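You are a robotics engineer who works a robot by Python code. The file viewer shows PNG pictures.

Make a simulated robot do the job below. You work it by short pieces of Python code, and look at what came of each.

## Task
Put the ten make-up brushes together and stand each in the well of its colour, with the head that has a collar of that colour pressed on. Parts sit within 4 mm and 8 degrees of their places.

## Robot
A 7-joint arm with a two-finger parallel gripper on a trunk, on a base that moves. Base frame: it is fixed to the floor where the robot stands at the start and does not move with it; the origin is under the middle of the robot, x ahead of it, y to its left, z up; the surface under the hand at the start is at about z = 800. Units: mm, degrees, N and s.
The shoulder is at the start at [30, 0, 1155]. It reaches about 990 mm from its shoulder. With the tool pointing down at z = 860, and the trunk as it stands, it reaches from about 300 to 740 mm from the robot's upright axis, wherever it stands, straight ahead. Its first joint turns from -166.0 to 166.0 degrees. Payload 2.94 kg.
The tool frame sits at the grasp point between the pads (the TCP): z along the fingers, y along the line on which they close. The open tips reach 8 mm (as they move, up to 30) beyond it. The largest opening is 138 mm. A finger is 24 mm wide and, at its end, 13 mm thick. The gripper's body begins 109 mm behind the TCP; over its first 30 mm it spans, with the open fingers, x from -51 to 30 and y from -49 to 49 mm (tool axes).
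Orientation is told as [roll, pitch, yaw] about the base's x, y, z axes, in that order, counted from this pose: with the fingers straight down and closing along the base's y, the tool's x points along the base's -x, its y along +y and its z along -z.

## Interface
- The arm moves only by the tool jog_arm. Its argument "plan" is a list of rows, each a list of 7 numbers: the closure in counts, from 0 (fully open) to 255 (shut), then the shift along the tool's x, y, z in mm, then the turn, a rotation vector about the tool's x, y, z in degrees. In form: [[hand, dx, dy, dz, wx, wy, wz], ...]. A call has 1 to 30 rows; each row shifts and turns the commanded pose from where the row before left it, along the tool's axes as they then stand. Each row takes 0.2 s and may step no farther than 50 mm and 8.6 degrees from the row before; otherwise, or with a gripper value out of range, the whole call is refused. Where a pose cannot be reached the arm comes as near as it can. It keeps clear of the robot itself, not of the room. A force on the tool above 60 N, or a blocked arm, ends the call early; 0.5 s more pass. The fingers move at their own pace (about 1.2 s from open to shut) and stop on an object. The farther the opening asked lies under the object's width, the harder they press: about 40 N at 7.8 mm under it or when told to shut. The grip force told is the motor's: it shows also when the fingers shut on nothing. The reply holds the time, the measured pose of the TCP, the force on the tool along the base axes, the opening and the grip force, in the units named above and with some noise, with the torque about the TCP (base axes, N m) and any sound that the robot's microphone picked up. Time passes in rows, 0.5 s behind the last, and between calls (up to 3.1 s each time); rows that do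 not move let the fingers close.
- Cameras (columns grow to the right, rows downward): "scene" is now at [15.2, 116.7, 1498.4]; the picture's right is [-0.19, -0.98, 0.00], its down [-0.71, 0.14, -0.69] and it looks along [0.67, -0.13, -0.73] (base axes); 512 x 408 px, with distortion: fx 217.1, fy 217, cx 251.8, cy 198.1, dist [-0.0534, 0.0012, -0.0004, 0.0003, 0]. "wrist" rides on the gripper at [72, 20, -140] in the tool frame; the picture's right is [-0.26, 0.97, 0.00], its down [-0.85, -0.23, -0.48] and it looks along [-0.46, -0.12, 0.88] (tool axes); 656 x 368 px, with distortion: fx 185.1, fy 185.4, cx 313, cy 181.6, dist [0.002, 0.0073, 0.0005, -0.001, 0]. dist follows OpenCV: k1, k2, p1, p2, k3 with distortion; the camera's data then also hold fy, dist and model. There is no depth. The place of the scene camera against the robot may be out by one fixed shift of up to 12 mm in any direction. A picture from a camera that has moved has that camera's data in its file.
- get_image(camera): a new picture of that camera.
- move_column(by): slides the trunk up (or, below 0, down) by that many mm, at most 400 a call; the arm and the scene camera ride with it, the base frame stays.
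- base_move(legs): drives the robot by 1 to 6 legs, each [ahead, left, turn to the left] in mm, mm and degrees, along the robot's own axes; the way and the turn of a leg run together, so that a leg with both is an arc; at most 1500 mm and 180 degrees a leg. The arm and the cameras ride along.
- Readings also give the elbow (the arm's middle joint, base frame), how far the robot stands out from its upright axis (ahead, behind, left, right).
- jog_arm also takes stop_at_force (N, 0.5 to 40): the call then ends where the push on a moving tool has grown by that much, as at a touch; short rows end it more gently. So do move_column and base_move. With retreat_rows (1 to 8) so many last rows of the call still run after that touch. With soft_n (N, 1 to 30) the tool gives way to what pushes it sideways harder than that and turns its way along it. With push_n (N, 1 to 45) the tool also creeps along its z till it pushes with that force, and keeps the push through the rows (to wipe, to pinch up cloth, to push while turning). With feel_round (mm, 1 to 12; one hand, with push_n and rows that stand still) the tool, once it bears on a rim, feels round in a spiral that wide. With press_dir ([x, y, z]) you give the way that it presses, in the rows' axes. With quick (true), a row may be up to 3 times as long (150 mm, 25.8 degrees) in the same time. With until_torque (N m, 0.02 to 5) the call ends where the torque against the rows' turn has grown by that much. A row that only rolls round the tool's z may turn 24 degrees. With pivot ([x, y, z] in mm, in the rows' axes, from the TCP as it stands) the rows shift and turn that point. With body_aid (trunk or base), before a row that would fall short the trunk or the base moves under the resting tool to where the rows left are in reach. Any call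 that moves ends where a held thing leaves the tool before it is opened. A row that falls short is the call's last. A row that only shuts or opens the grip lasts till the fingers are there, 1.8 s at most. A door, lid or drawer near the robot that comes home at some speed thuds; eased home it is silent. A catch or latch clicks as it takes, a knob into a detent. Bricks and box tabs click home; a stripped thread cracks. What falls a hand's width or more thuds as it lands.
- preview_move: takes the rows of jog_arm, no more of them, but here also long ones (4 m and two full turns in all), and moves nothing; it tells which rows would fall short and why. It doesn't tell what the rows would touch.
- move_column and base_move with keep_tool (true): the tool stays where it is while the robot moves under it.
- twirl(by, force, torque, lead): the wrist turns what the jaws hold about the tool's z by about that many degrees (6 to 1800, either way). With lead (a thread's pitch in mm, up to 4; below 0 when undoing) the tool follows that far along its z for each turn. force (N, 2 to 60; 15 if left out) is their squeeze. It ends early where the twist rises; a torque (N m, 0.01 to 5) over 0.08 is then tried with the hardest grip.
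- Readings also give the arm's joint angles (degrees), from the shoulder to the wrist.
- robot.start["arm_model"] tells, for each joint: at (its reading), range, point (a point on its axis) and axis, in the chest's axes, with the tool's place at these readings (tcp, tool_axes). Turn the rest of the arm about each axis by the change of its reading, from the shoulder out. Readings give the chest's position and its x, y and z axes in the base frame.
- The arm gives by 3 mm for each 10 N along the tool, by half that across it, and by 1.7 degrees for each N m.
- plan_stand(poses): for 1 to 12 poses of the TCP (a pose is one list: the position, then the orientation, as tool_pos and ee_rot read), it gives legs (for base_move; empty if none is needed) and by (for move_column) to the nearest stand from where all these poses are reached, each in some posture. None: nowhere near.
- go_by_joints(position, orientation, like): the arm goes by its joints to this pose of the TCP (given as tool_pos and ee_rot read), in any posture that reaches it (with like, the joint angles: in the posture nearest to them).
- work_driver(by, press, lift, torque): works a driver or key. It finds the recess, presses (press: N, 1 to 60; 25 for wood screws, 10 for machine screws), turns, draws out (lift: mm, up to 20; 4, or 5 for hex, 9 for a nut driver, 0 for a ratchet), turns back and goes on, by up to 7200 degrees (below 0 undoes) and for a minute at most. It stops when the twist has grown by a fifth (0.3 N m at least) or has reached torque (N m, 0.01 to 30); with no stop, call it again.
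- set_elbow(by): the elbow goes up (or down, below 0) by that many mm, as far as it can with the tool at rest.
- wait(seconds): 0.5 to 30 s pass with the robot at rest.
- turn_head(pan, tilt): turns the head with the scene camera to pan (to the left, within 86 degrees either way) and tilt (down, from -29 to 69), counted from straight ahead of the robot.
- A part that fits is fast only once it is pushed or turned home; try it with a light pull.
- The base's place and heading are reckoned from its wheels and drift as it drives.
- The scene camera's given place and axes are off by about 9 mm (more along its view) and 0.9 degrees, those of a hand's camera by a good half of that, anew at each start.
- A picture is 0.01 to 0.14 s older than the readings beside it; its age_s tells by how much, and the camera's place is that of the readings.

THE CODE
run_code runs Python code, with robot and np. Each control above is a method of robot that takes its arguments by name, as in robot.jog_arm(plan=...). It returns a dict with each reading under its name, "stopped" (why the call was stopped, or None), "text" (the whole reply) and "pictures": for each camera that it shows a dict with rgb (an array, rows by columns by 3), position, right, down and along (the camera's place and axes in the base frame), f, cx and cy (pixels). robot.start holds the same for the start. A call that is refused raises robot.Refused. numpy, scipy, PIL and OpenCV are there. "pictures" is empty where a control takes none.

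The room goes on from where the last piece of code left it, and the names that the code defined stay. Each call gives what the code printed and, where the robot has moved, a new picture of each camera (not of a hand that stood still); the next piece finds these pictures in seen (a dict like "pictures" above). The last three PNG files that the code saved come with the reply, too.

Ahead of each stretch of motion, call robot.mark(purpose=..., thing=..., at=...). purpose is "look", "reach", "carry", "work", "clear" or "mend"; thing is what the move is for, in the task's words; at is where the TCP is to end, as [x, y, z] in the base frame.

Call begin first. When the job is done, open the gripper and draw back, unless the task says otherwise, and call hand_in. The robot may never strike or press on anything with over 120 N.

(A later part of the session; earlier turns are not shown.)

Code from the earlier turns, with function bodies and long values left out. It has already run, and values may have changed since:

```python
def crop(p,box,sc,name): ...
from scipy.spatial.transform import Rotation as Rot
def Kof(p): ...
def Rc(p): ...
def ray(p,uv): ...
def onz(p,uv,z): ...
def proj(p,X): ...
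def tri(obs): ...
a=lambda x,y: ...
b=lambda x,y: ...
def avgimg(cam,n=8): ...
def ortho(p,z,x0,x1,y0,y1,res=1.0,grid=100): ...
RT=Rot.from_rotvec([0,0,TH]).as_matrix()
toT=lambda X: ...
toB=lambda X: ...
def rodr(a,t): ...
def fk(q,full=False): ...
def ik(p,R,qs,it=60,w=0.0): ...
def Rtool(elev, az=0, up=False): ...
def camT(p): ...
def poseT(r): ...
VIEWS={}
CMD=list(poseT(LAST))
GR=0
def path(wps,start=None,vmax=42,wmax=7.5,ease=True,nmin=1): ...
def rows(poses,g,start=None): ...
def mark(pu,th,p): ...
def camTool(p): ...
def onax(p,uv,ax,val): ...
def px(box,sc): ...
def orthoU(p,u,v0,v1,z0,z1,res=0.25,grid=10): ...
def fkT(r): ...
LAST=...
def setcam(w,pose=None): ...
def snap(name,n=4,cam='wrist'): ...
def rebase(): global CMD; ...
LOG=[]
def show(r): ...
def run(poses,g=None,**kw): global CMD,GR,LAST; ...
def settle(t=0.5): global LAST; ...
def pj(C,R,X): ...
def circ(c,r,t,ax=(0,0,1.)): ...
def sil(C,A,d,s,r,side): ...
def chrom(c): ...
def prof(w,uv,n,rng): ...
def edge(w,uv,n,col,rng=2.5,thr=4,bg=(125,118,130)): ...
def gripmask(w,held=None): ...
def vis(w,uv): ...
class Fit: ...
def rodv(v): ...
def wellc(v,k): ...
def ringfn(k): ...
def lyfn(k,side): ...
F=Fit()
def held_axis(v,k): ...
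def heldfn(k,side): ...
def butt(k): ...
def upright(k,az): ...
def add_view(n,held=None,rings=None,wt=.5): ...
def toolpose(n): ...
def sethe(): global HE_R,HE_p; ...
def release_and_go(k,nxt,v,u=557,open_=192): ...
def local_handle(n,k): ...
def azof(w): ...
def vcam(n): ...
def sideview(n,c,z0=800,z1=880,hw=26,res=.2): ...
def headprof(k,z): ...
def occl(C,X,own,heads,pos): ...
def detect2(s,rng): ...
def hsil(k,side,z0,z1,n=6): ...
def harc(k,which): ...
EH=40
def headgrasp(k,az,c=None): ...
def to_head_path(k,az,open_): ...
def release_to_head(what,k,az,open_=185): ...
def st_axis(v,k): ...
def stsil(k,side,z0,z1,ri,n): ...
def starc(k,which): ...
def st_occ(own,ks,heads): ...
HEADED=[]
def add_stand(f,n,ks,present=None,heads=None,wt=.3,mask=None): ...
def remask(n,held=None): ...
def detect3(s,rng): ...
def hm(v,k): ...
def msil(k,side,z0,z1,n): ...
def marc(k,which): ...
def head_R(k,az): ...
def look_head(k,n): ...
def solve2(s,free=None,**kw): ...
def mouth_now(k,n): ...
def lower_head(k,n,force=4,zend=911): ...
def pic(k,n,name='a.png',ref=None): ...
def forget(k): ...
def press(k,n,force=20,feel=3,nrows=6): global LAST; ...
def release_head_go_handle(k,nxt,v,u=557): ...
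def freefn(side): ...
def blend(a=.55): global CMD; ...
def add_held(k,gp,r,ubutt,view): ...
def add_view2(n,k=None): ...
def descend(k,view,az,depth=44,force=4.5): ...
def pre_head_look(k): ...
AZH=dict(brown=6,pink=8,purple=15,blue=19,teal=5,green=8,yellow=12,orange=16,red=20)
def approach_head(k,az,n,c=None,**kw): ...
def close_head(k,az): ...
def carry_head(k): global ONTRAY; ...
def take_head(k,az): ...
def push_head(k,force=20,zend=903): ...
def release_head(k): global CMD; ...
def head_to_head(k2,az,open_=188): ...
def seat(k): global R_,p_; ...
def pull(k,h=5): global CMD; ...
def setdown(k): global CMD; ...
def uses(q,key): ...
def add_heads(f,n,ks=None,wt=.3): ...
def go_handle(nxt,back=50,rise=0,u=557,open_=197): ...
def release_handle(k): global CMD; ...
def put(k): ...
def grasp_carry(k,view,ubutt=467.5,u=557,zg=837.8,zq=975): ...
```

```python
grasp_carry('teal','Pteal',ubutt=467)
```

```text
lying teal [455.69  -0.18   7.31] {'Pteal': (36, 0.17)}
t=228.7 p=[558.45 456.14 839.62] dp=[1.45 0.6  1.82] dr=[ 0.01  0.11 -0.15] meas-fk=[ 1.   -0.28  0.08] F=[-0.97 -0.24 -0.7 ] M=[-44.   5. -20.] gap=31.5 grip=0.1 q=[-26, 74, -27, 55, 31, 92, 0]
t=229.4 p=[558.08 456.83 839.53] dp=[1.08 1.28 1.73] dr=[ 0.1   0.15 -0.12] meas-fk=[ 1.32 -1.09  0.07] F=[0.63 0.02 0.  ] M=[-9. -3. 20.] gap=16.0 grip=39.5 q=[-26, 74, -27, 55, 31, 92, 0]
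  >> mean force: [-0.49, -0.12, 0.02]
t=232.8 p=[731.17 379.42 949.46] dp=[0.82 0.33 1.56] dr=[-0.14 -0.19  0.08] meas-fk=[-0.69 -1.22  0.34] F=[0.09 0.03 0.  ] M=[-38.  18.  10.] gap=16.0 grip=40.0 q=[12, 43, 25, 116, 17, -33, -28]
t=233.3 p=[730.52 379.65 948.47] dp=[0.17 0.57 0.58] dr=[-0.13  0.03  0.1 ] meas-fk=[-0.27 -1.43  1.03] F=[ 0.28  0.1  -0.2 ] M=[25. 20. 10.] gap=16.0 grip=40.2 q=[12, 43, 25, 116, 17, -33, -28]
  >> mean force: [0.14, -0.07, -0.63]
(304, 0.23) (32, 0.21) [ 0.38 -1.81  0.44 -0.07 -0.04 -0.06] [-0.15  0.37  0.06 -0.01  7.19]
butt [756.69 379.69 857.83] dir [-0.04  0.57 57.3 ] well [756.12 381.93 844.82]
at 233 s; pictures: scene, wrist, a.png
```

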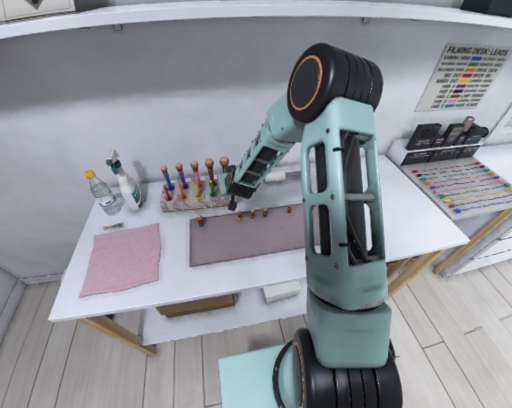

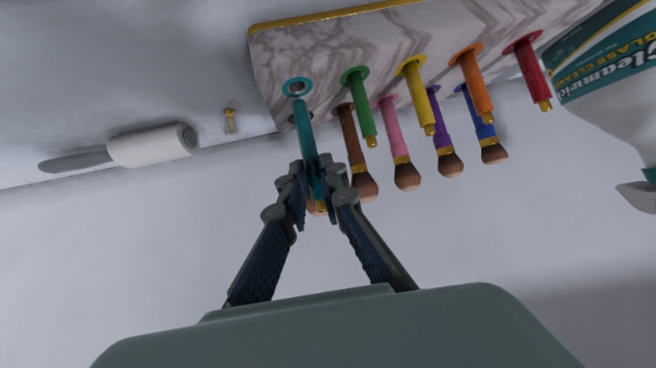

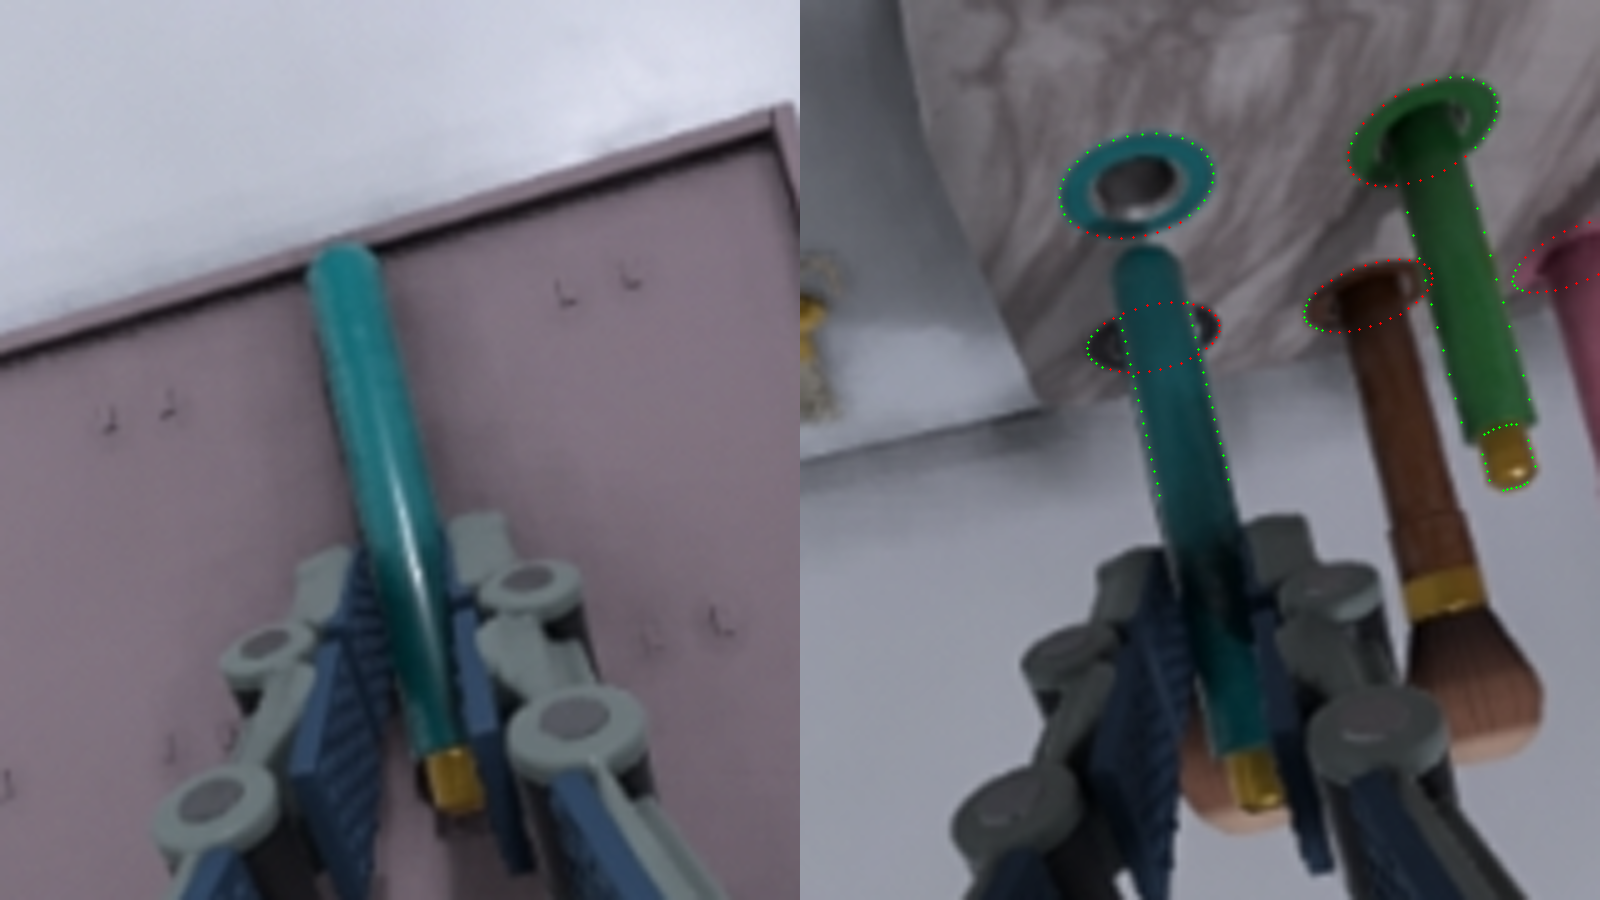

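```python
REACH=dict(red=21.5,orange=22,yellow=22,green=22.5,teal=23.5)
def headgrasp(k,az,c=None):
    c=F.v['c_'+k][:2] if c is None else c;R=Rtool(EH,az);f=np.array([np.cos(np.radians(az)),np.sin(np.radians(az)),0])
    return np.r_[c,835.6]-REACH.get(k,24.)*f,R
def to_head(k2,az,back=48,open_=196):
    blend();p,R=CMD;az0=np.degrees(np.arctan2(R[1,2],R[0,2]));tp,Rg=headgrasp(k2,az);pre=tp-42*Rg[:,2]
    a_=p-back*R[:,2]+[0,0,2]
    m1=np.array([.5*a_[0]+.5*pre[0],.6*a_[1]+.4*pre[1],max(928,a_[2]-20)]);m2=np.array([pre[0]+3,.05*a_[1]+.95*pre[1],902.])
    pl=path([(a_,R),(m1,Rtool(EH,(az0+az)/2)),(m2,Rg),(pre,Rg)])
    t=robot.preview_move(plan=rows(pl+path([(tp,Rg)],start=list(pl[-1])),open_))['text'];assert t.startswith('every'),t
    mark('reach',k2+' head',tp);run(pl,[GR]*3+[open_]*(len(pl)-3));settle();snap('A'+k2);pre_head_look(k2)
put('teal');release_handle('teal');to_head('red',-12,back=42)
for k in('red','orange','yellow','green'): print(k,F.v['s_'+k],F.sd.get('s_'+k))
```

```text
t=237.6 p=[731.01 381.57 896.52] dp=[0.88 1.13 6.92] dr=[-0.03 -0.17  0.13] meas-fk=[-0.29 -1.69 -0.32] F=[0.21 0.61 0.7 ] M=[-15. -16.   0.] gap=16.0 grip=39.7 q=[13, 51, 25, 114, 13, -38, -28]
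STOPPED: stopped in row 19: the force on the tool changed by as much as was asked; the commanded pose now lies on the row's line, as far along as the tool got
  >> stopped in row 19: the force on the tool changed by as much as was asked; the commanded pose now lies on the row's line, as far along as the tool got
butt now [757.01 384.34 805.52] well [756.12 381.93 844.82]
t=238.1 p=[730.43 380.73 896.23] dp=[-0.58 -0.84 -0.29] dr=[-0.13 -0.02  0.02] meas-fk=[ 0.06 -0.82 -0.43] F=[ 0.8  -0.46 -0.2 ] M=[25. 20. 10.] gap=31.4 grip=0.7 q=[13, 51, 25, 114, 13, -39, -28]
  >> mean force: [-0.16, 0.02, -0.35]
t=240.7 p=[578.92 153.45 863.97] dp=[-1.54  1.7   1.37] dr=[ 0.01 -0.1   0.04] meas-fk=[-0.05 -1.27 -0.37] F=[-0.08  0.5   0.6 ] M=[-15. -16.   0.] gap=31.4 grip=0.0 q=[36, 47, 19, 135, 0, -49, -18]
t=241.2 p=[579.07 154.19 863.7 ] dp=[-1.39  2.44  1.1 ] dr=[ 0.04 -0.02 -0.36] meas-fk=[-0.1  -1.97 -0.2 ] F=[-1.19  0.95 -0.2 ] M=[-22.   3.  10.] gap=31.4 grip=0.0 q=[36, 47, 19, 135, 0, -49, -18]
  >> mean force: [0.21, -0.37, -0.05]
(65, 0.47) [-0.05 -1.2  -0.07 -0.02  0.   -0.03] [0.61 0.43 0.31 0.08 0.1  0.1 ]
head here [633.27 141.18   6.66] before [632.96 140.59   6.65] {'Ared': (21, 0.17)}
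red [-0.05  0.03 -0.21 -0.35  5.53  3.09] None
orange [-0.25  0.38  0.1   0.68  6.14  3.68] None
yellow [-0.05  0.07 -0.14  0.02  6.55  4.13] None
green [-0.07  0.21 -0.65 -0.    6.88  4.54] None
at 241 s; pictures: scene, wrist, b.png, a.png
```

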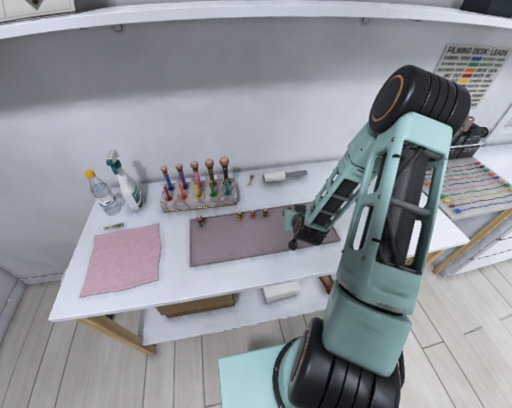

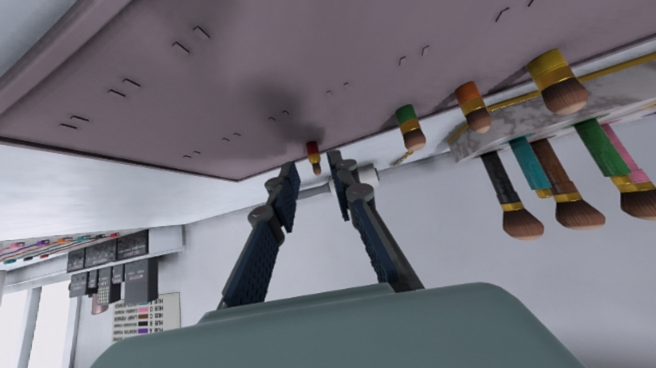

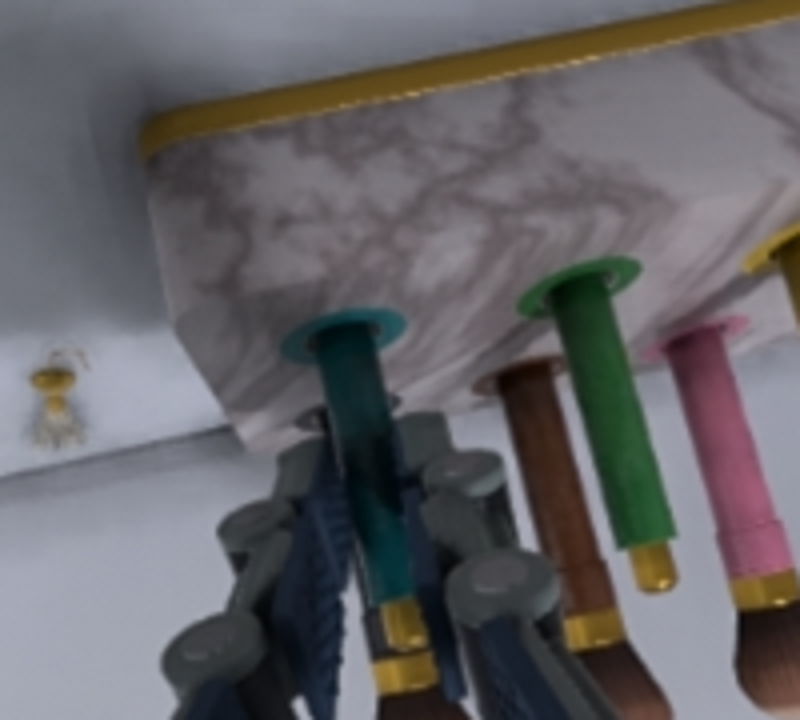

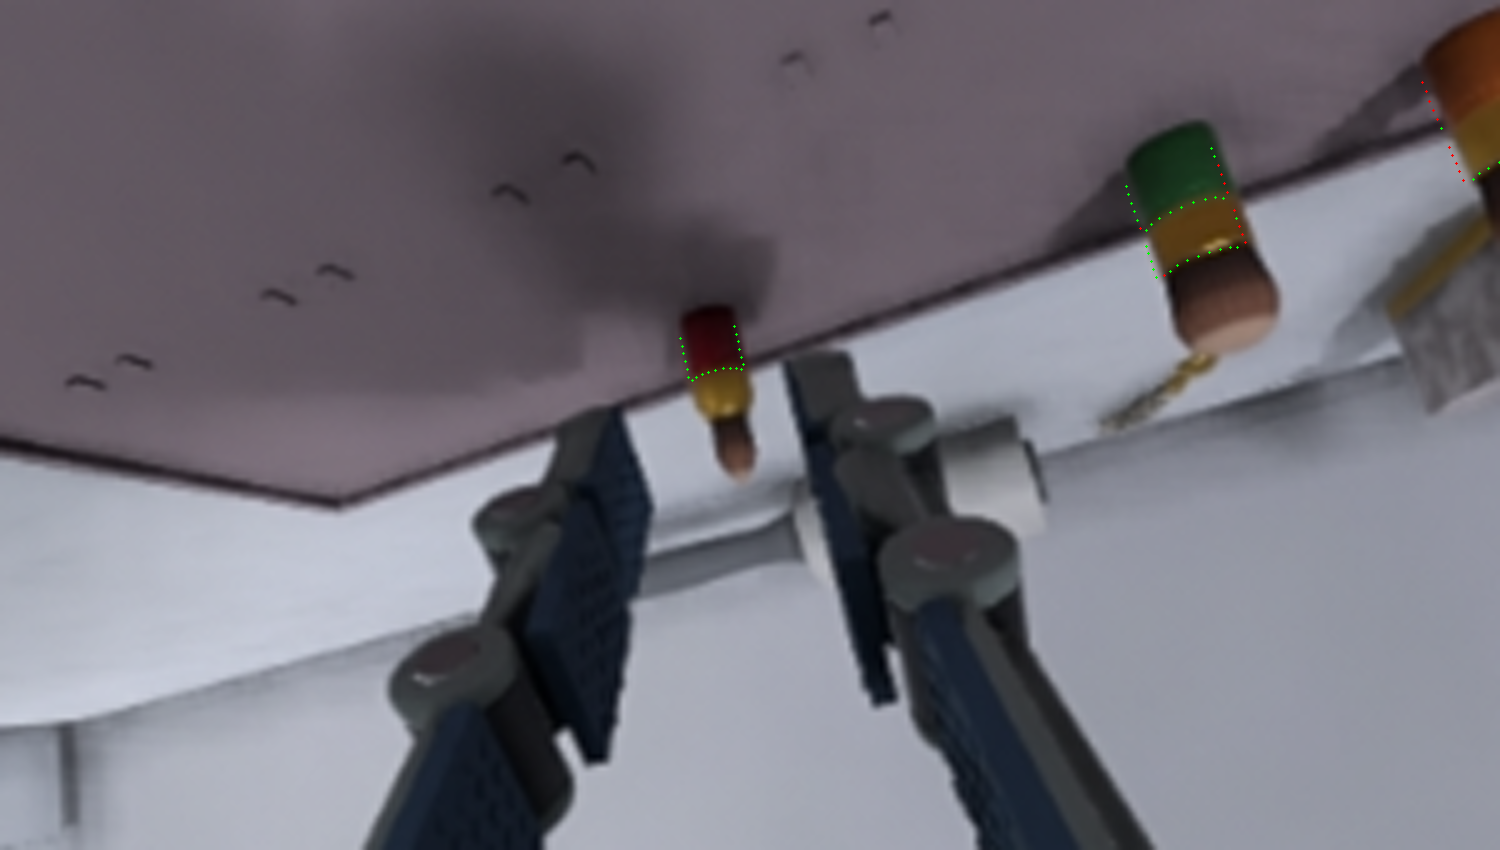

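```python
n='Ared';F.par('e_'+n,np.zeros(6),[1.2,1.2,1.2,.2,.2,.25]);F.solve(free=['e_'+n],rngs=(4.5,3,2,1.5));print(F.rms[n],F.v['e_'+n],F.sd['e_'+n])
w=VIEWS[n];C,R=F.cam(F.v,n);print('given cam - fit',w['given'][0]-C,Rot.from_matrix(w['given'][1]@R.T).as_rotvec(degrees=True))
for m_ in('Apink','Ablue','Abrown','Hteal','Hgreen'):
    C,R=F.cam(F.v,m_);w=VIEWS[m_];print(m_,w['given'][0]-C,Rot.from_matrix(w['given'][1]@R.T).as_rotvec(degrees=True))
F.draw(n,(270,40,600,200),5,'a.png');print(LAST['robot x, y, heading'],LAST['chest position'],LAST['chest axes'])
```

```text
(121, 0.29) [ 0.78 -1.97 -0.31 -0.   -0.01 -0.2 ] [0.57 0.3  0.38 0.13 0.2  0.16]
given cam - fit [-2.13  1.46 -0.2 ] [ 0.15 -0.04  0.04]
Apink [-1.91  0.63 -0.37] [ 0.08  0.06 -0.06]
Ablue [-2.02  1.7  -0.73] [-0.04 -0.   -0.04]
Abrown [-1.15  0.94 -0.82] [ 0.02 -0.01 -0.18]
Hteal [-1.22  0.54  0.47] [ 0.17  0.06 -0.14]
Hgreen [-1.78  1.17 -0.21] [ 0.08  0.02 -0.16]
[147.1, 260.0, -20.3] [146.9, 262.2, 1156.2] [[0.938, -0.3467, 0.0], [0.3467, 0.938, 0.0], [0.0, 0.0, 1.0]]
at 241 s; pictures: a.png
```

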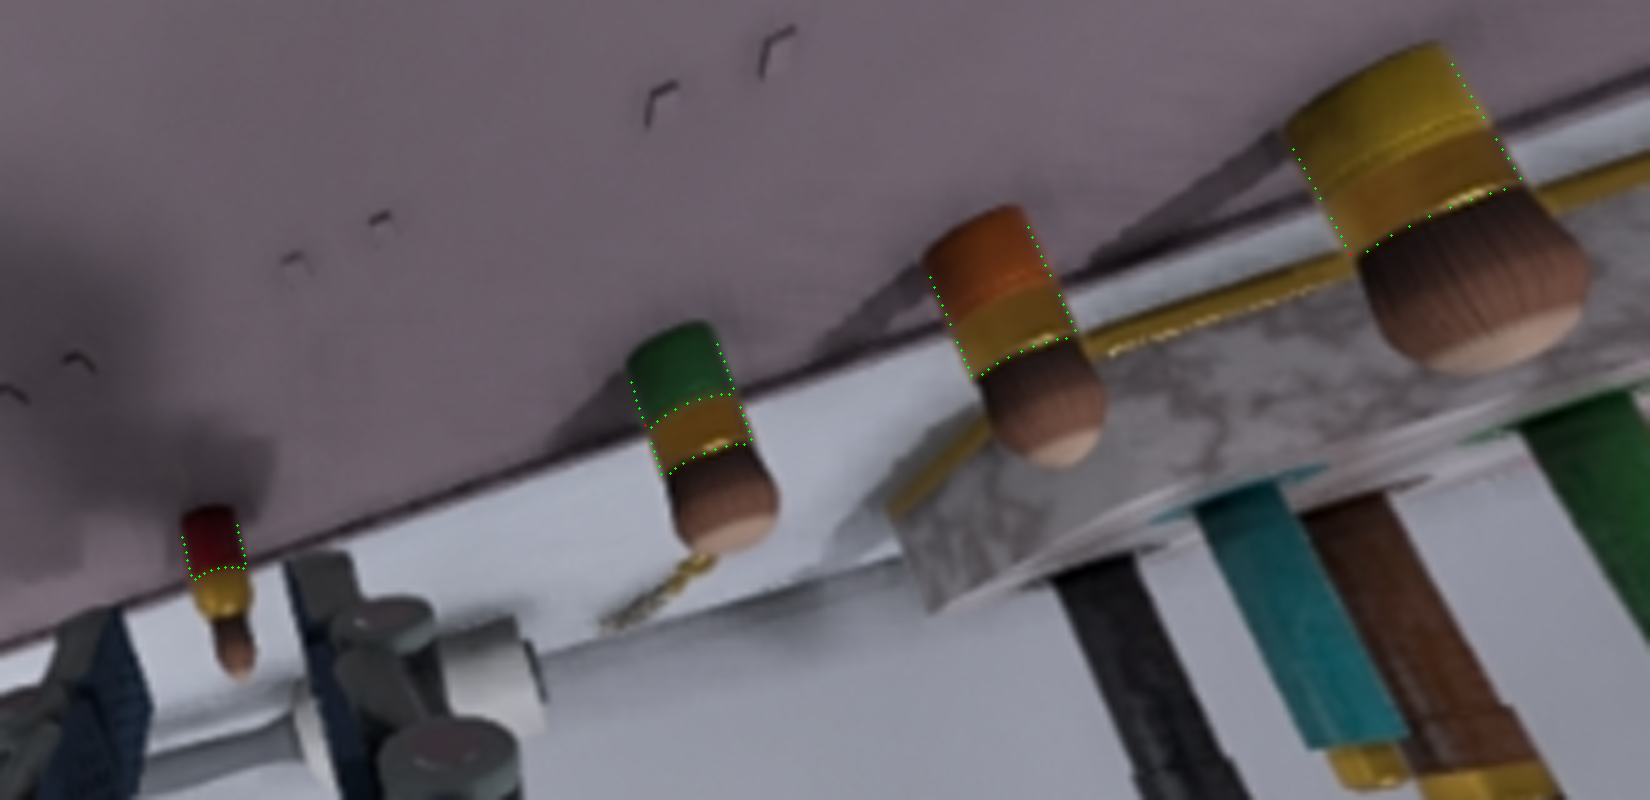

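```python
ch=np.array([toT(r['chest position']) for r in LOG]);print(ch.mean(0),ch.std(0),np.median(ch,0))
ns=[k[2:] for k in F.v if k[:2]=='e_']
D=np.array([toT(VIEWS[n]['r']['chest position'])-ch.mean(0) for n in ns]);E=np.array([F.v['e_'+n][:3] for n in ns])
for i in range(3): print(np.polyfit(D[:,i],E[:,i],1),np.corrcoef(D[:,i],E[:,i])[0,1],E[:,i].std(),(E+D)[:,i].std())
mf=np.array([poseT(r)[0]-fkT(r)[0] for r in LOG]);print(mf.mean(0),mf.std(0),(mf+ch-ch.mean(0)).std(0))
print(np.array([r['chest axes'] for r in LOG]).std(0)*1000)
```

```text
[  49.89  294.81 1155.09] [0.54 0.49 0.71] [  49.98  294.59 1154.8 ]
[-0.72  0.22] -0.600028731569437 0.399374747422284 0.3330009338561178
[-0.93 -0.41] -0.7033251986019158 0.6497544046755306 0.463319212640613
[-0.16 -0.14] -0.2487427112400029 0.41595284541280253 0.6725566777835947
[-0.12  0.41  0.2 ] [0.82 0.94 0.78] [0.81 0.81 0.96]
[[0.   0.01 0.35]
 [0.01 0.   0.11]
 [0.36 0.07 0.  ]]
at 241 s; pictures: none, as the robot has not moved
```

```python
CH0=np.median(ch,0)
def fkT(r):
    p,R=fk(r['joint angles']);A=RT.T@np.array(r['chest axes']).T;c=toT(r['chest position'])
    return A@p+np.r_[CH0[:2],c[2]],A@R
VIEWS['Ared']['pose']=fkT(VIEWS['Ared']['r']);F.par('e_Ared',np.zeros(6),[.8,.8,.8,.15,.15,.2]);F.solve(free=['e_Ared'],rngs=(4,2.5,1.5));print(F.rms['Ared'],F.v['e_Ared'])
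_par=Fit.par
def par2(s,k,v,sig=None):
    if k[:2]=='e_' and sig is not None and sig[0]==.7: sig=[.7,.7,.8,.13,.13,.17]
    _par(s,k,v,sig)
Fit.par=par2
def solve3(s,free=None,rngs=(3,2,1.5),**kw):
    if free and any(k[:2]=='e_' for k in free) and rngs[0]<3.5: rngs=(3.5,)+tuple(rngs)
    return solve2(s,free=free,rngs=rngs,**kw)
Fit.solve=solve3
_marc=marc
def take_head(k,az):
    o=approach_head(k,az,'A'+k)
    assert abs(o[0]-REACH.get(k,24))<3.5 and abs(o[1])<4
    close_head(k,az);carry_head(k)
take_head('red',-12)
```

```text
(121, 0.32) [ 0.34 -0.26 -0.3   0.01 -0.   -0.12]
t=242.7 p=[611.26 145.17 835.52] dp=[-0.43 -0.07 -0.29] dr=[ 0.09 -0.12  0.11] meas-fk=[ 0.26  0.17 -1.12] F=[ 0.27  0.73 -0.9 ] M=[ 10. -28.  10.] gap=31.4 grip=0.1 q=[35, 53, 18, 128, 0, -48, -18]
(97, 0.38) [ 0.03 -0.78 -0.56 -0.02  0.01 -0.01]
head from tool [ 21.99   0.79 -28.95]
t=243.4 p=[611.27 145.14 835.53] dp=[-0.42 -0.1  -0.28] dr=[ 0.09 -0.12  0.11] meas-fk=[ 0.31  0.32 -1.13] F=[ 0.29 -0.21  0.  ] M=[-19.  -7. -20.] gap=14.5 grip=40.3 q=[35, 53, 18, 128, 0, -48, -18]
  >> mean force: [0.21, -0.1, -0.22]
(84, 0.32) [ 0.1  -0.66 -0.64 -0.03  0.01 -0.01]
head from tool [ 21.92   0.68 -28.89]
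t=247.5 p=[747.92 621.04 959.63] dp=[-0.83 -1.03 -0.07] dr=[-0.12  0.24 -0.24] meas-fk=[ 0.65  0.05 -0.73] F=[-0.43  0.59 -1.  ] M=[ 37.  45. -10.] gap=14.5 grip=40.2 q=[-21, 47, 11, 93, 50, -15, -49]
t=248.3 p=[747.93 621.02 959.5 ] dp=[-0.83 -1.05 -0.21] dr=[-0.05  0.26 -0.31] meas-fk=[ 0.55  0.03 -0.4 ] F=[-0.15 -0.16  1.3 ] M=[  4. -41.  10.] gap=14.5 grip=39.6 q=[-21, 47, 11, 93, 50, -15, -49]
  >> mean force: [0.01, -0.04, -0.07]
(285, 0.22) (20, 0.36) e [-0.01 -0.19  0.16 -0.03 -0.01 -0.04] m [-0.01  0.02  0.09 -0.01  0.03] s [-0.09 -0.03 -0.45 -0.61  5.53  3.08] [0.31 0.3 ]
mouth [768.45 628.16 930.94] dir [ 0.29  0.08 57.3 ] spigot [769.11 629.31 919.  ]
at 248 s; pictures: scene, wrist, a.png
```

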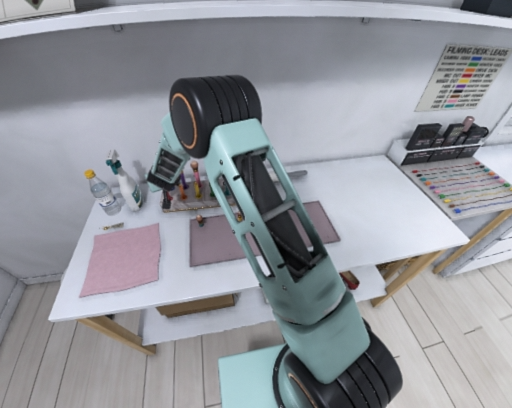

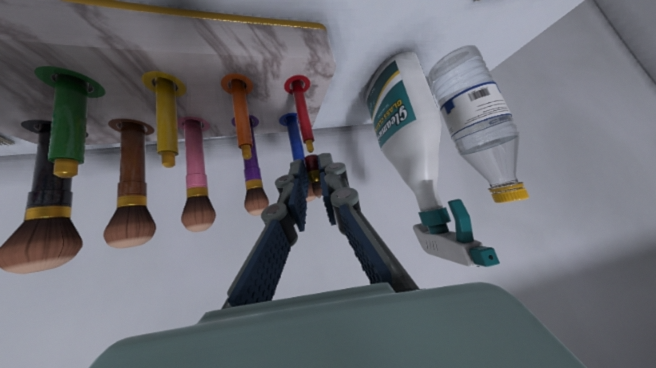

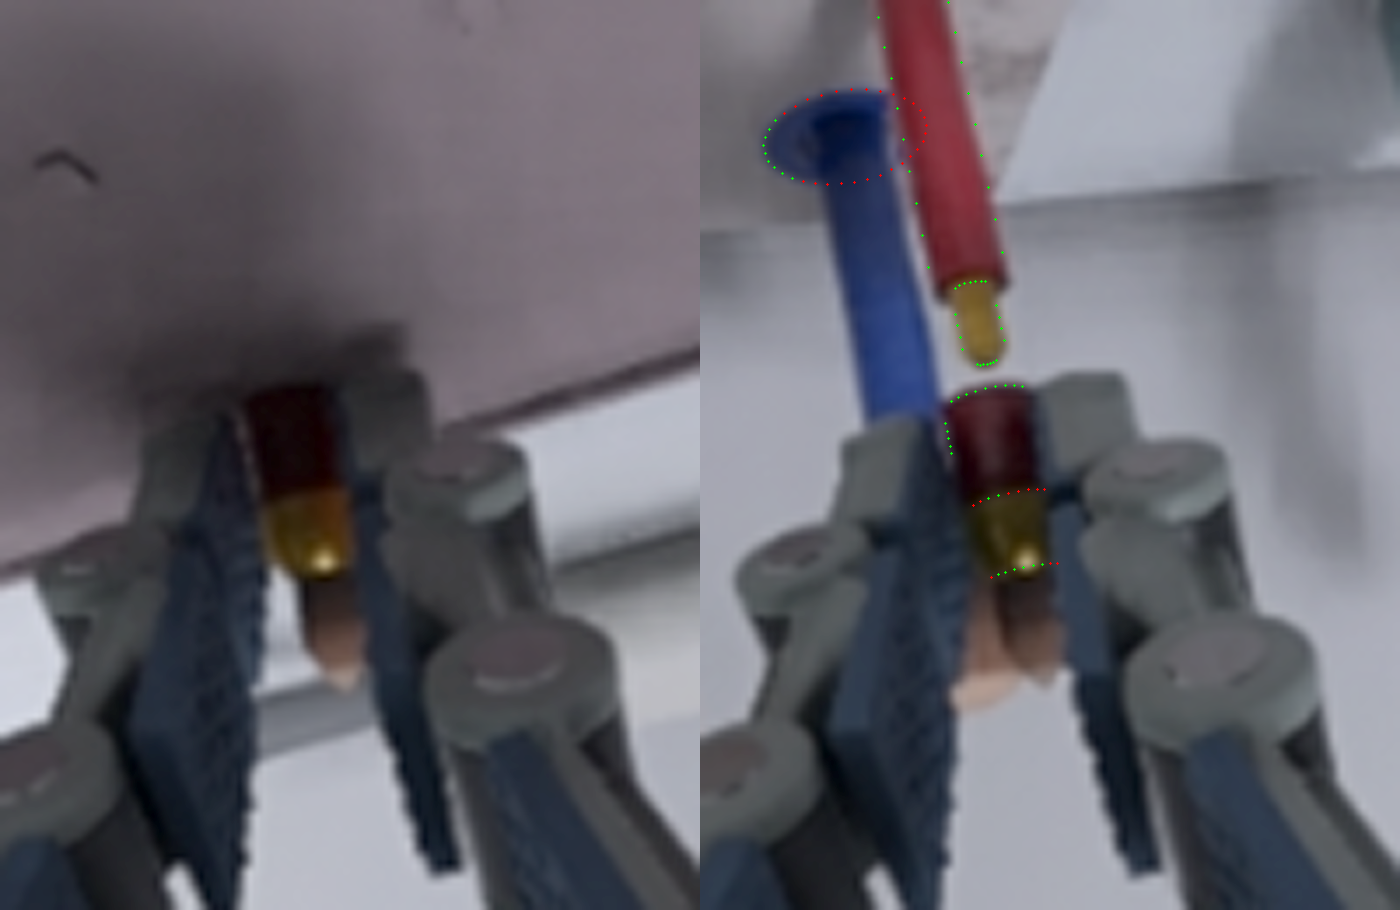

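```python
seat('red')
```

```text
t=251.6 p=[753.01 622.77 941.29] dp=[ 4.54  0.83 11.05] dr=[ 0.37 -1.18  0.06] meas-fk=[-1.7  -0.16  1.11] F=[-1.11  0.13 16.8 ] M=[  97. -241.  -10.] gap=14.5 grip=39.4 q=[-18, 50, 15, 93, 43, -20, -46]
  >> heard: snap
mouth now [774.22 630.36 913.26] spigot [769.11 629.31 919.  ]
t=252.5 p=[750.98 621.22 945.01] dp=[ 2.5  -0.73 -0.78] dr=[-0.08  0.11  0.11] meas-fk=[-0.71  0.16  0.59] F=[ 0.08 -0.5   0.9 ] M=[ -3. -22.  40.] gap=14.5 grip=39.6 q=[-19, 49, 14, 92, 47, -17, -49]
mouth now [771.54 628.6  916.45]
at 253 s; pictures: scene, wrist, a.png
```

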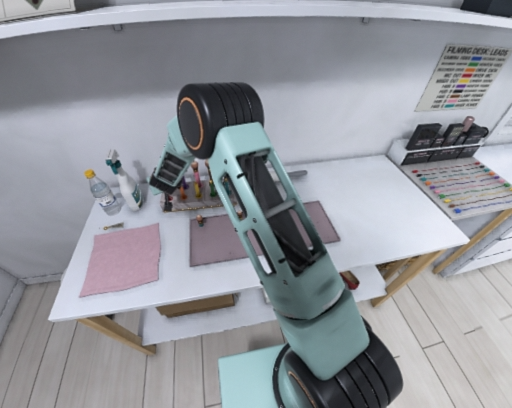

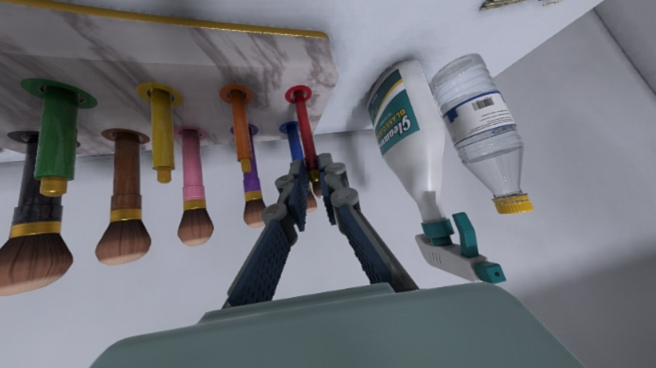

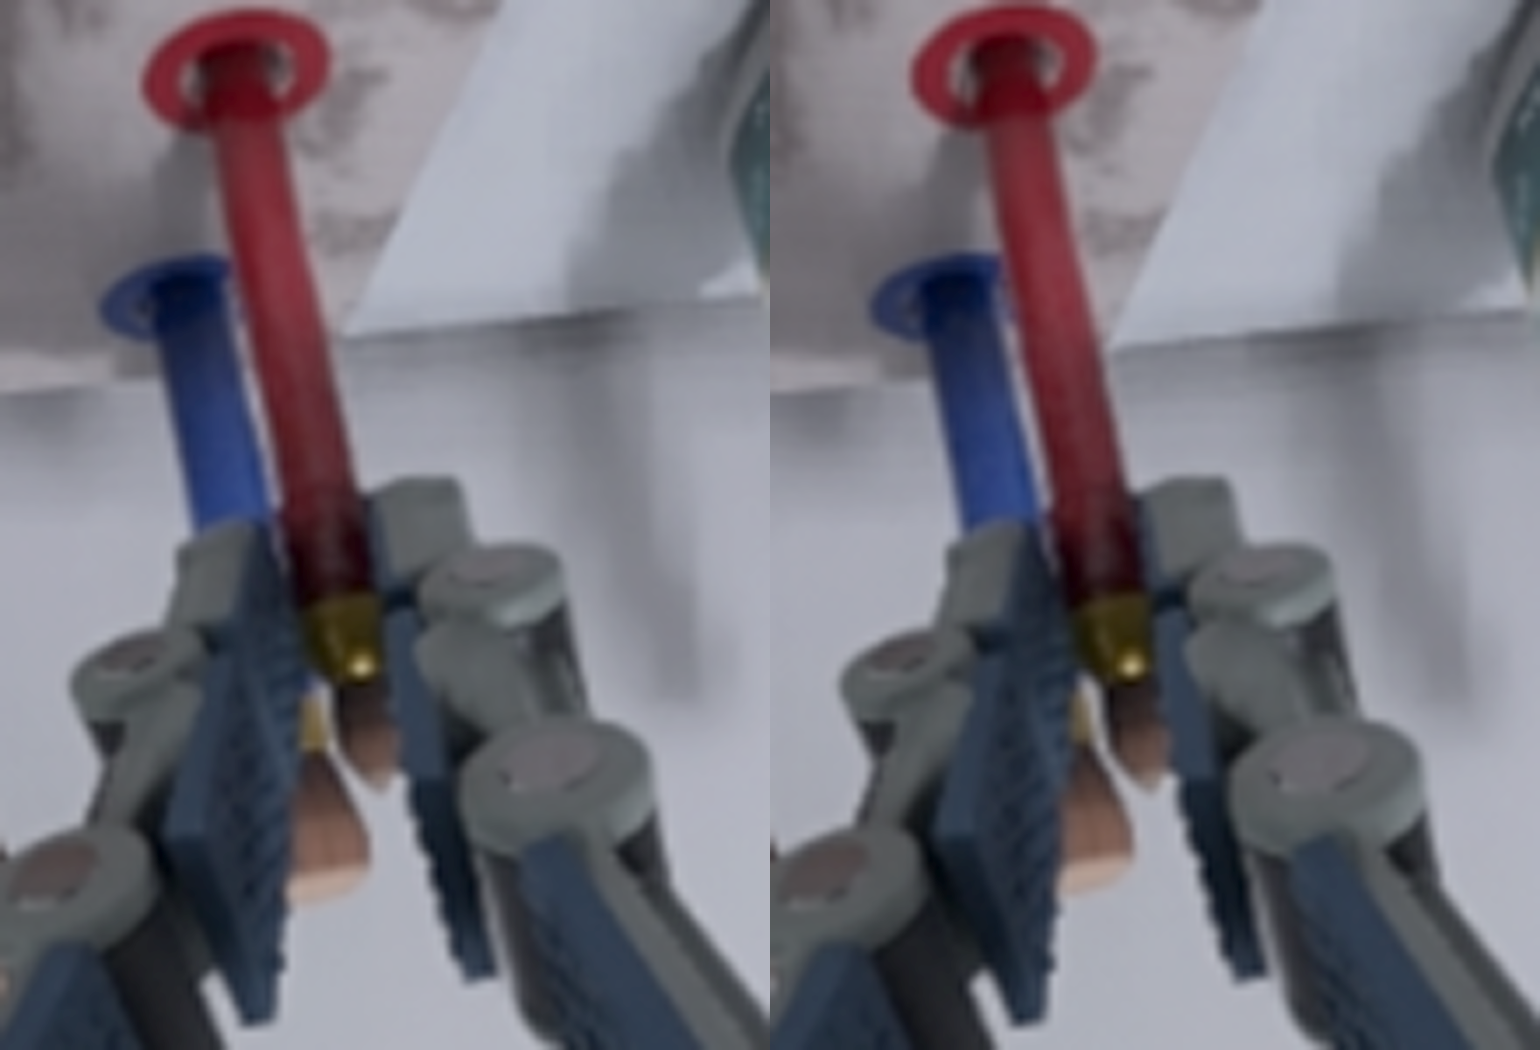

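```python
def setdown(k):
    global CMD
    pf,_=fkT(LAST);CMD=[np.r_[CMD[0][:2],pf[2]],CMD[1]];p,R=CMD;m=mouth_now(k,'J'+k);dz=m[2]-912.2;dxy=.55*(F.v['w_'+k][:2]-m[:2])
    run(path([(p+np.r_[dxy,-dz-.3],R)],vmax=3,nmin=1,ease=False),255);print('mouth now',mouth_now(k,'J'+k))
def release_head(k,o=196):
    global CMD
    pf,Rf=fkT(LAST);R=CMD[1];p=np.r_[CMD[0][:2],pf[2]]
    mark('clear',k+' brush',p-48*R[:,2]);run([(p,R)],o);HEADED.append(k)
setdown('red');release_head('red');to_head('orange',0)
```

```text
t=253.2 p=[750.23 622.13 942.03] dp=[ 2.84 -0.54  1.57] dr=[ 0.05 -0.18 -0.03] meas-fk=[-1.04  0.77 -0.23] F=[ 0.57 -0.11  2.3 ] M=[ 27. -75.   0.] gap=14.5 grip=40.4 q=[-19, 50, 14, 93, 46, -18, -48]
mouth now [770.96 629.53 913.59]
t=254.0 p=[749.35 621.5  940.88] dp=[ 1.96 -1.17 -1.15] dr=[-0.   -0.12  0.04] meas-fk=[-0.37  0.8   0.42] F=[ 0.56  0.2  -0.6 ] M=[ 38. -18.   0.] gap=31.6 grip=0.0 q=[-18, 50, 15, 93, 46, -18, -48]
t=256.9 p=[580.3  296.   863.42] dp=[ 0.61 -0.55  0.83] dr=[ 0.1  -0.05  0.31] meas-fk=[ 0.17  0.24 -0.82] F=[0.32 0.01 0.1 ] M=[ 35.  -9. -30.] gap=31.6 grip=0.0 q=[18, 46, 18, 139, 5, -54, -17]
t=257.4 p=[580.02 295.4  863.34] dp=[ 0.33 -1.15  0.74] dr=[0.11 0.1  0.16] meas-fk=[ 0.38  1.03 -0.54] F=[ 0.16 -0.15 -0.1 ] M=[-29.  21.   0.] gap=31.6 grip=0.1 q=[18, 46, 18, 139, 5, -53, -17]
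  >> mean force: [-0.33, 0.23, -0.12]
(116, 0.24) [-0.    0.44 -0.26 -0.    0.    0.05] [0.41 0.26 0.3  0.09 0.13 0.12]
head here [634.46 296.27   7.13] before [633.87 296.55   7.16] {'Aorange': (31, 0.28)}
at 257 s; pictures: scene, wrist, a.png
```

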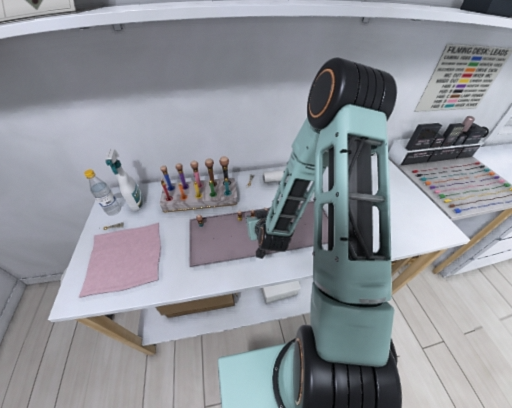

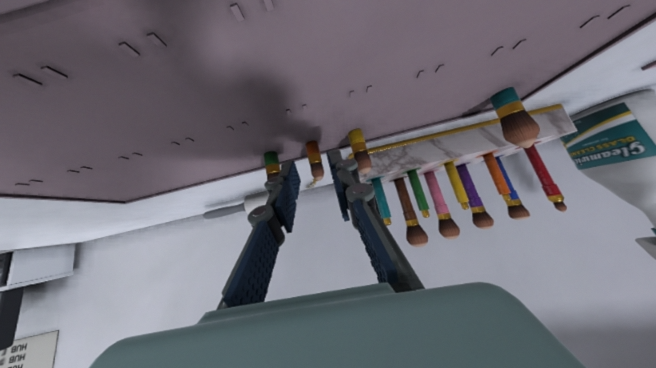

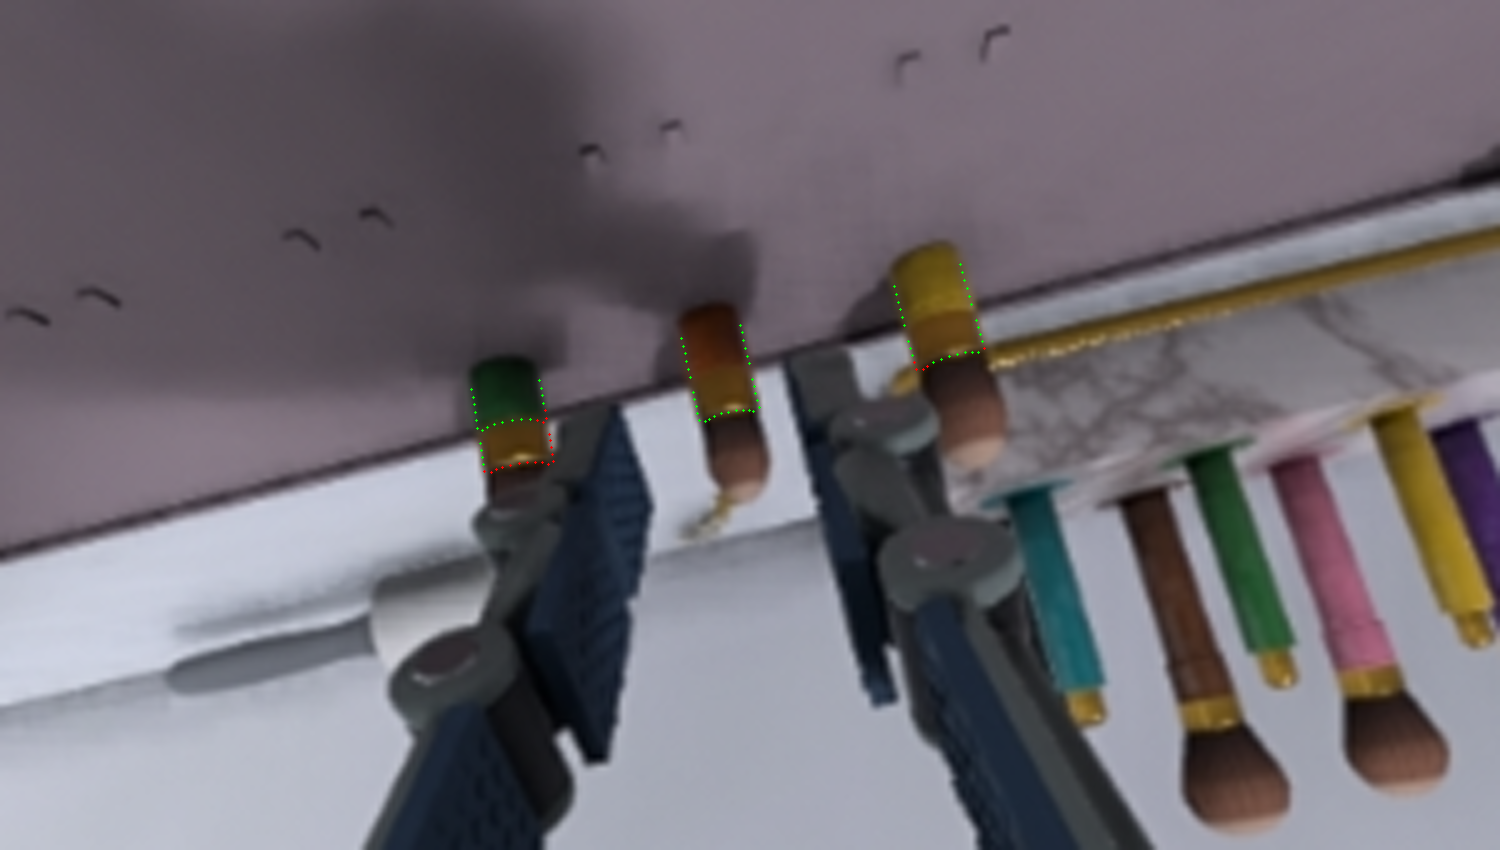

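```python
take_head('orange',0)
```

```text
t=258.7 p=[612.75 296.41 836.7 ] dp=[0.88 0.17 0.92] dr=[0.12 0.1  0.24] meas-fk=[0.06 0.32 0.9 ] F=[-0.96  0.29 -0.6 ] M=[-20.  25.  10.] gap=31.6 grip=0.0 q=[17, 52, 18, 131, 5, -52, -18]
(82, 0.33) [-0.1  -0.49 -0.7  -0.04  0.   -0.01]
head from tool [ 21.21   0.63 -30.  ]
t=259.5 p=[613.1  296.28 837.13] dp=[1.23 0.04 1.35] dr=[ 0.05 -0.02 -0.21] meas-fk=[-0.23  0.58  0.37] F=[ 0.44 -0.05  0.5 ] M=[ -9.  -3. -20.] gap=15.8 grip=40.1 q=[16, 52, 18, 131, 6, -52, -18]
  >> mean force: [-0.18, -0.12, 0.03]
(82, 0.34) [-0.29 -0.33 -1.09 -0.02  0.01 -0.01]
head from tool [ 21.05   0.6  -30.04]
t=262.6 p=[746.53 563.09 961.33] dp=[0.81 0.6  0.48] dr=[ 0.17 -0.13 -0.06] meas-fk=[-0.22  1.07 -0.93] F=[0.03 0.22 0.7 ] M=[ 0.  0. 30.] gap=15.8 grip=39.5 q=[-16, 44, 12, 99, 40, -18, -40]
t=263.4 p=[746.11 562.63 960.81] dp=[ 0.38  0.14 -0.04] dr=[ 0.11 -0.12 -0.1 ] meas-fk=[-0.2   1.49 -0.51] F=[-0.09 -0.03  0.1 ] M=[-15. -16. -40.] gap=15.8 grip=40.8 q=[-16, 44, 12, 99, 40, -18, -40]
  >> mean force: [0.17, -0.01, -0.13]
(302, 0.22) (21, 0.23) e [-0.39  0.66 -0.15  0.    0.04  0.05] m [ 0.01  0.03  0.13 -0.    0.05] s [-0.37  0.27 -0.38  0.22  6.14  3.66] [0.3  0.22]
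mouth [766.02 569.15 930.97] dir [-0.03 -0.1  57.3 ] spigot [765.82 568.15 919.  ]
at 263 s; pictures: scene, wrist, a.png
```

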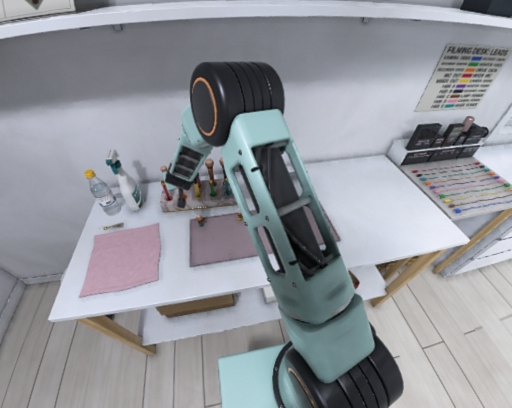

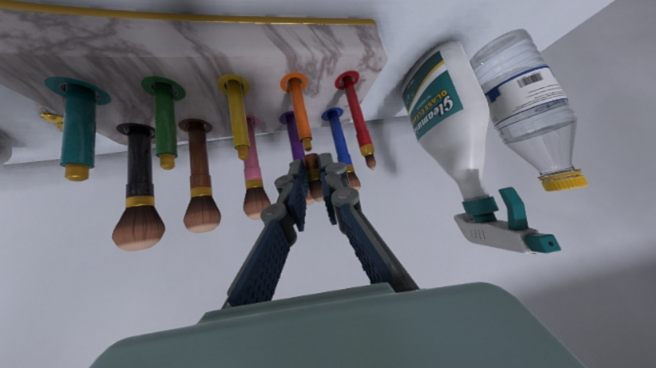

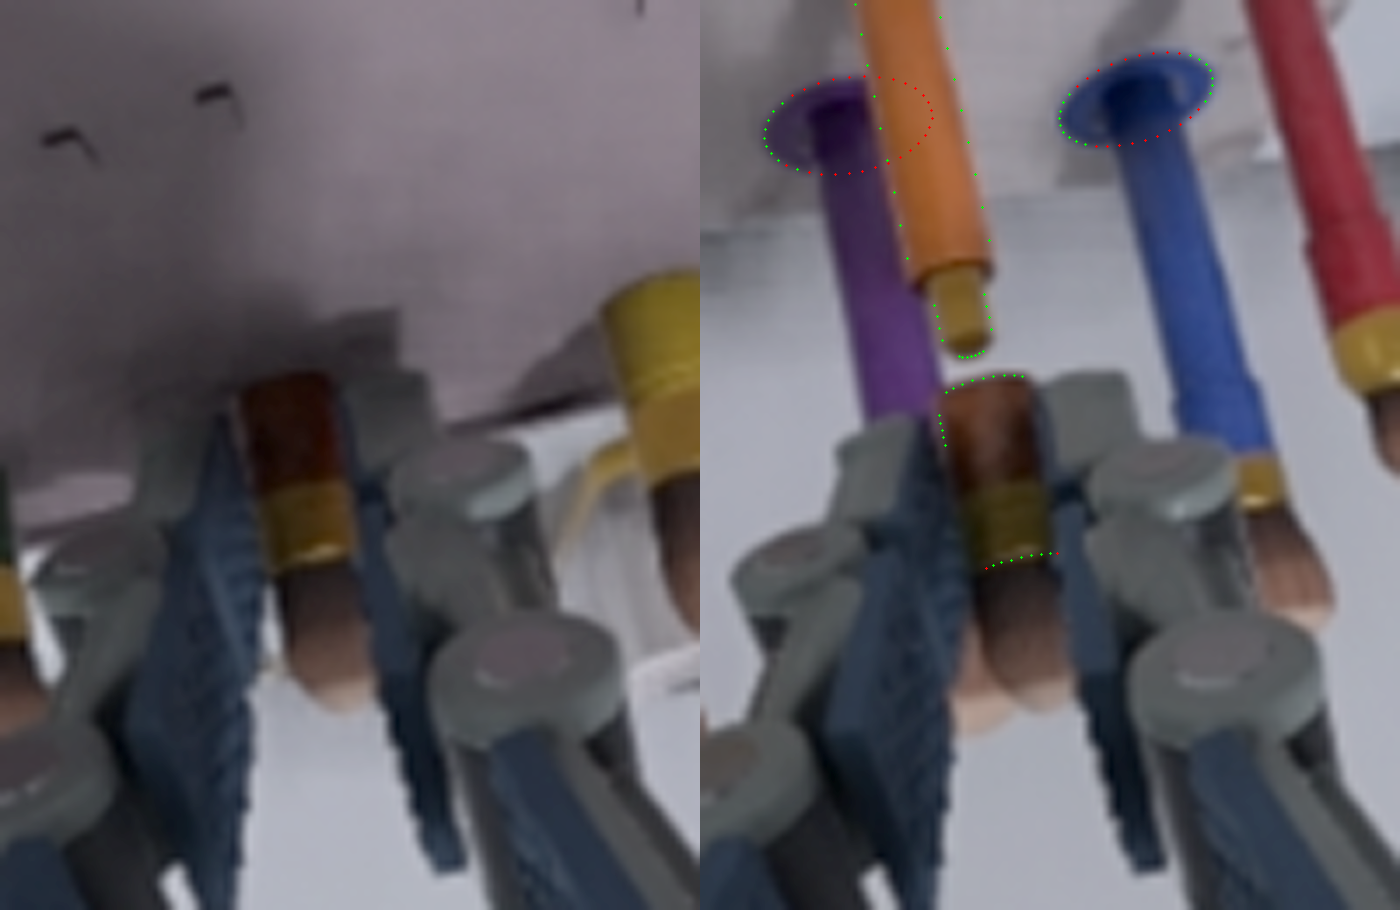

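```python
def push_head(k,force=20,zend=903):
    n='J'+k;blend();p,R=toolpose(n);M,d=hm(F.v,k);T=st_axis(F.v,k)[2];Rn=head_R(k,AZH[k]);off=-.7*F.v['e_'+n][:3]
    fw=np.r_[Rn[:2,2]/np.linalg.norm(Rn[:2,2]),0]
    z0=(p+R@M)[2];zs=[z0-1.5,z0-3.2]
    while zs[-1]>zend: zs.append(zs[-1]-2)
    mark('work',k+' head',np.r_[T[:2],913]-Rn@M)
    r=run([(np.r_[T[:2],z]-Rn@M+off-fw*.12*max(0,915-z),Rn) for z in zs],255,stop_at_force=force)
    global CXY;CXY=(np.r_[T[:2],0]-Rn@M+off)[:2]
    m=mouth_now(k,n);print('mouth now',m,'spigot',T);pic(k,'L'+k,ref=n);return m,r
def pull(k,h=5):
    global CMD
    pf,Rf=fkT(LAST)
    if LAST['stopped']: CMD=[np.r_[CMD[0][:2],pf[2]-max(0,LAST['wrist_force'][2])/2.5],CMD[1]]
    p=np.r_[CXY,pf[2]-.5];R=CMD[1];mark('work',k+' brush',p+[0,0,h])
    run(path([(p+[0,0,h],R)],vmax=6,nmin=2,ease=False),255)
    pic(k,'M'+k,ref='L'+k);m=mouth_now(k,'J'+k);print('mouth now',m)
    return p,R
seat('orange')
```

```text
t=266.6 p=[747.02 563.09 942.61] dp=[ 2.74  1.67 11.02] dr=[-0.07 -1.38 -0.16] meas-fk=[-2.47  0.96  0.69] F=[-0.84 -0.62 17.6 ] M=[  70. -283.    0.] gap=15.8 grip=40.1 q=[-14, 47, 14, 100, 36, -22, -38]
  >> heard: snap
mouth now [767.8  569.22 913.3 ] spigot [765.82 568.15 919.  ]
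t=267.7 p=[745.71 561.99 945.62] dp=[-0.1   0.13 -1.49] dr=[-0.4   0.13 -0.05] meas-fk=[-0.61  0.56  1.08] F=[0.63 1.5  0.  ] M=[22. -3. 10.] gap=15.8 grip=40.1 q=[-14, 46, 14, 99, 40, -20, -42]
mouth now [765.69 567.99 915.73]
at 268 s; pictures: scene, wrist, a.png
```

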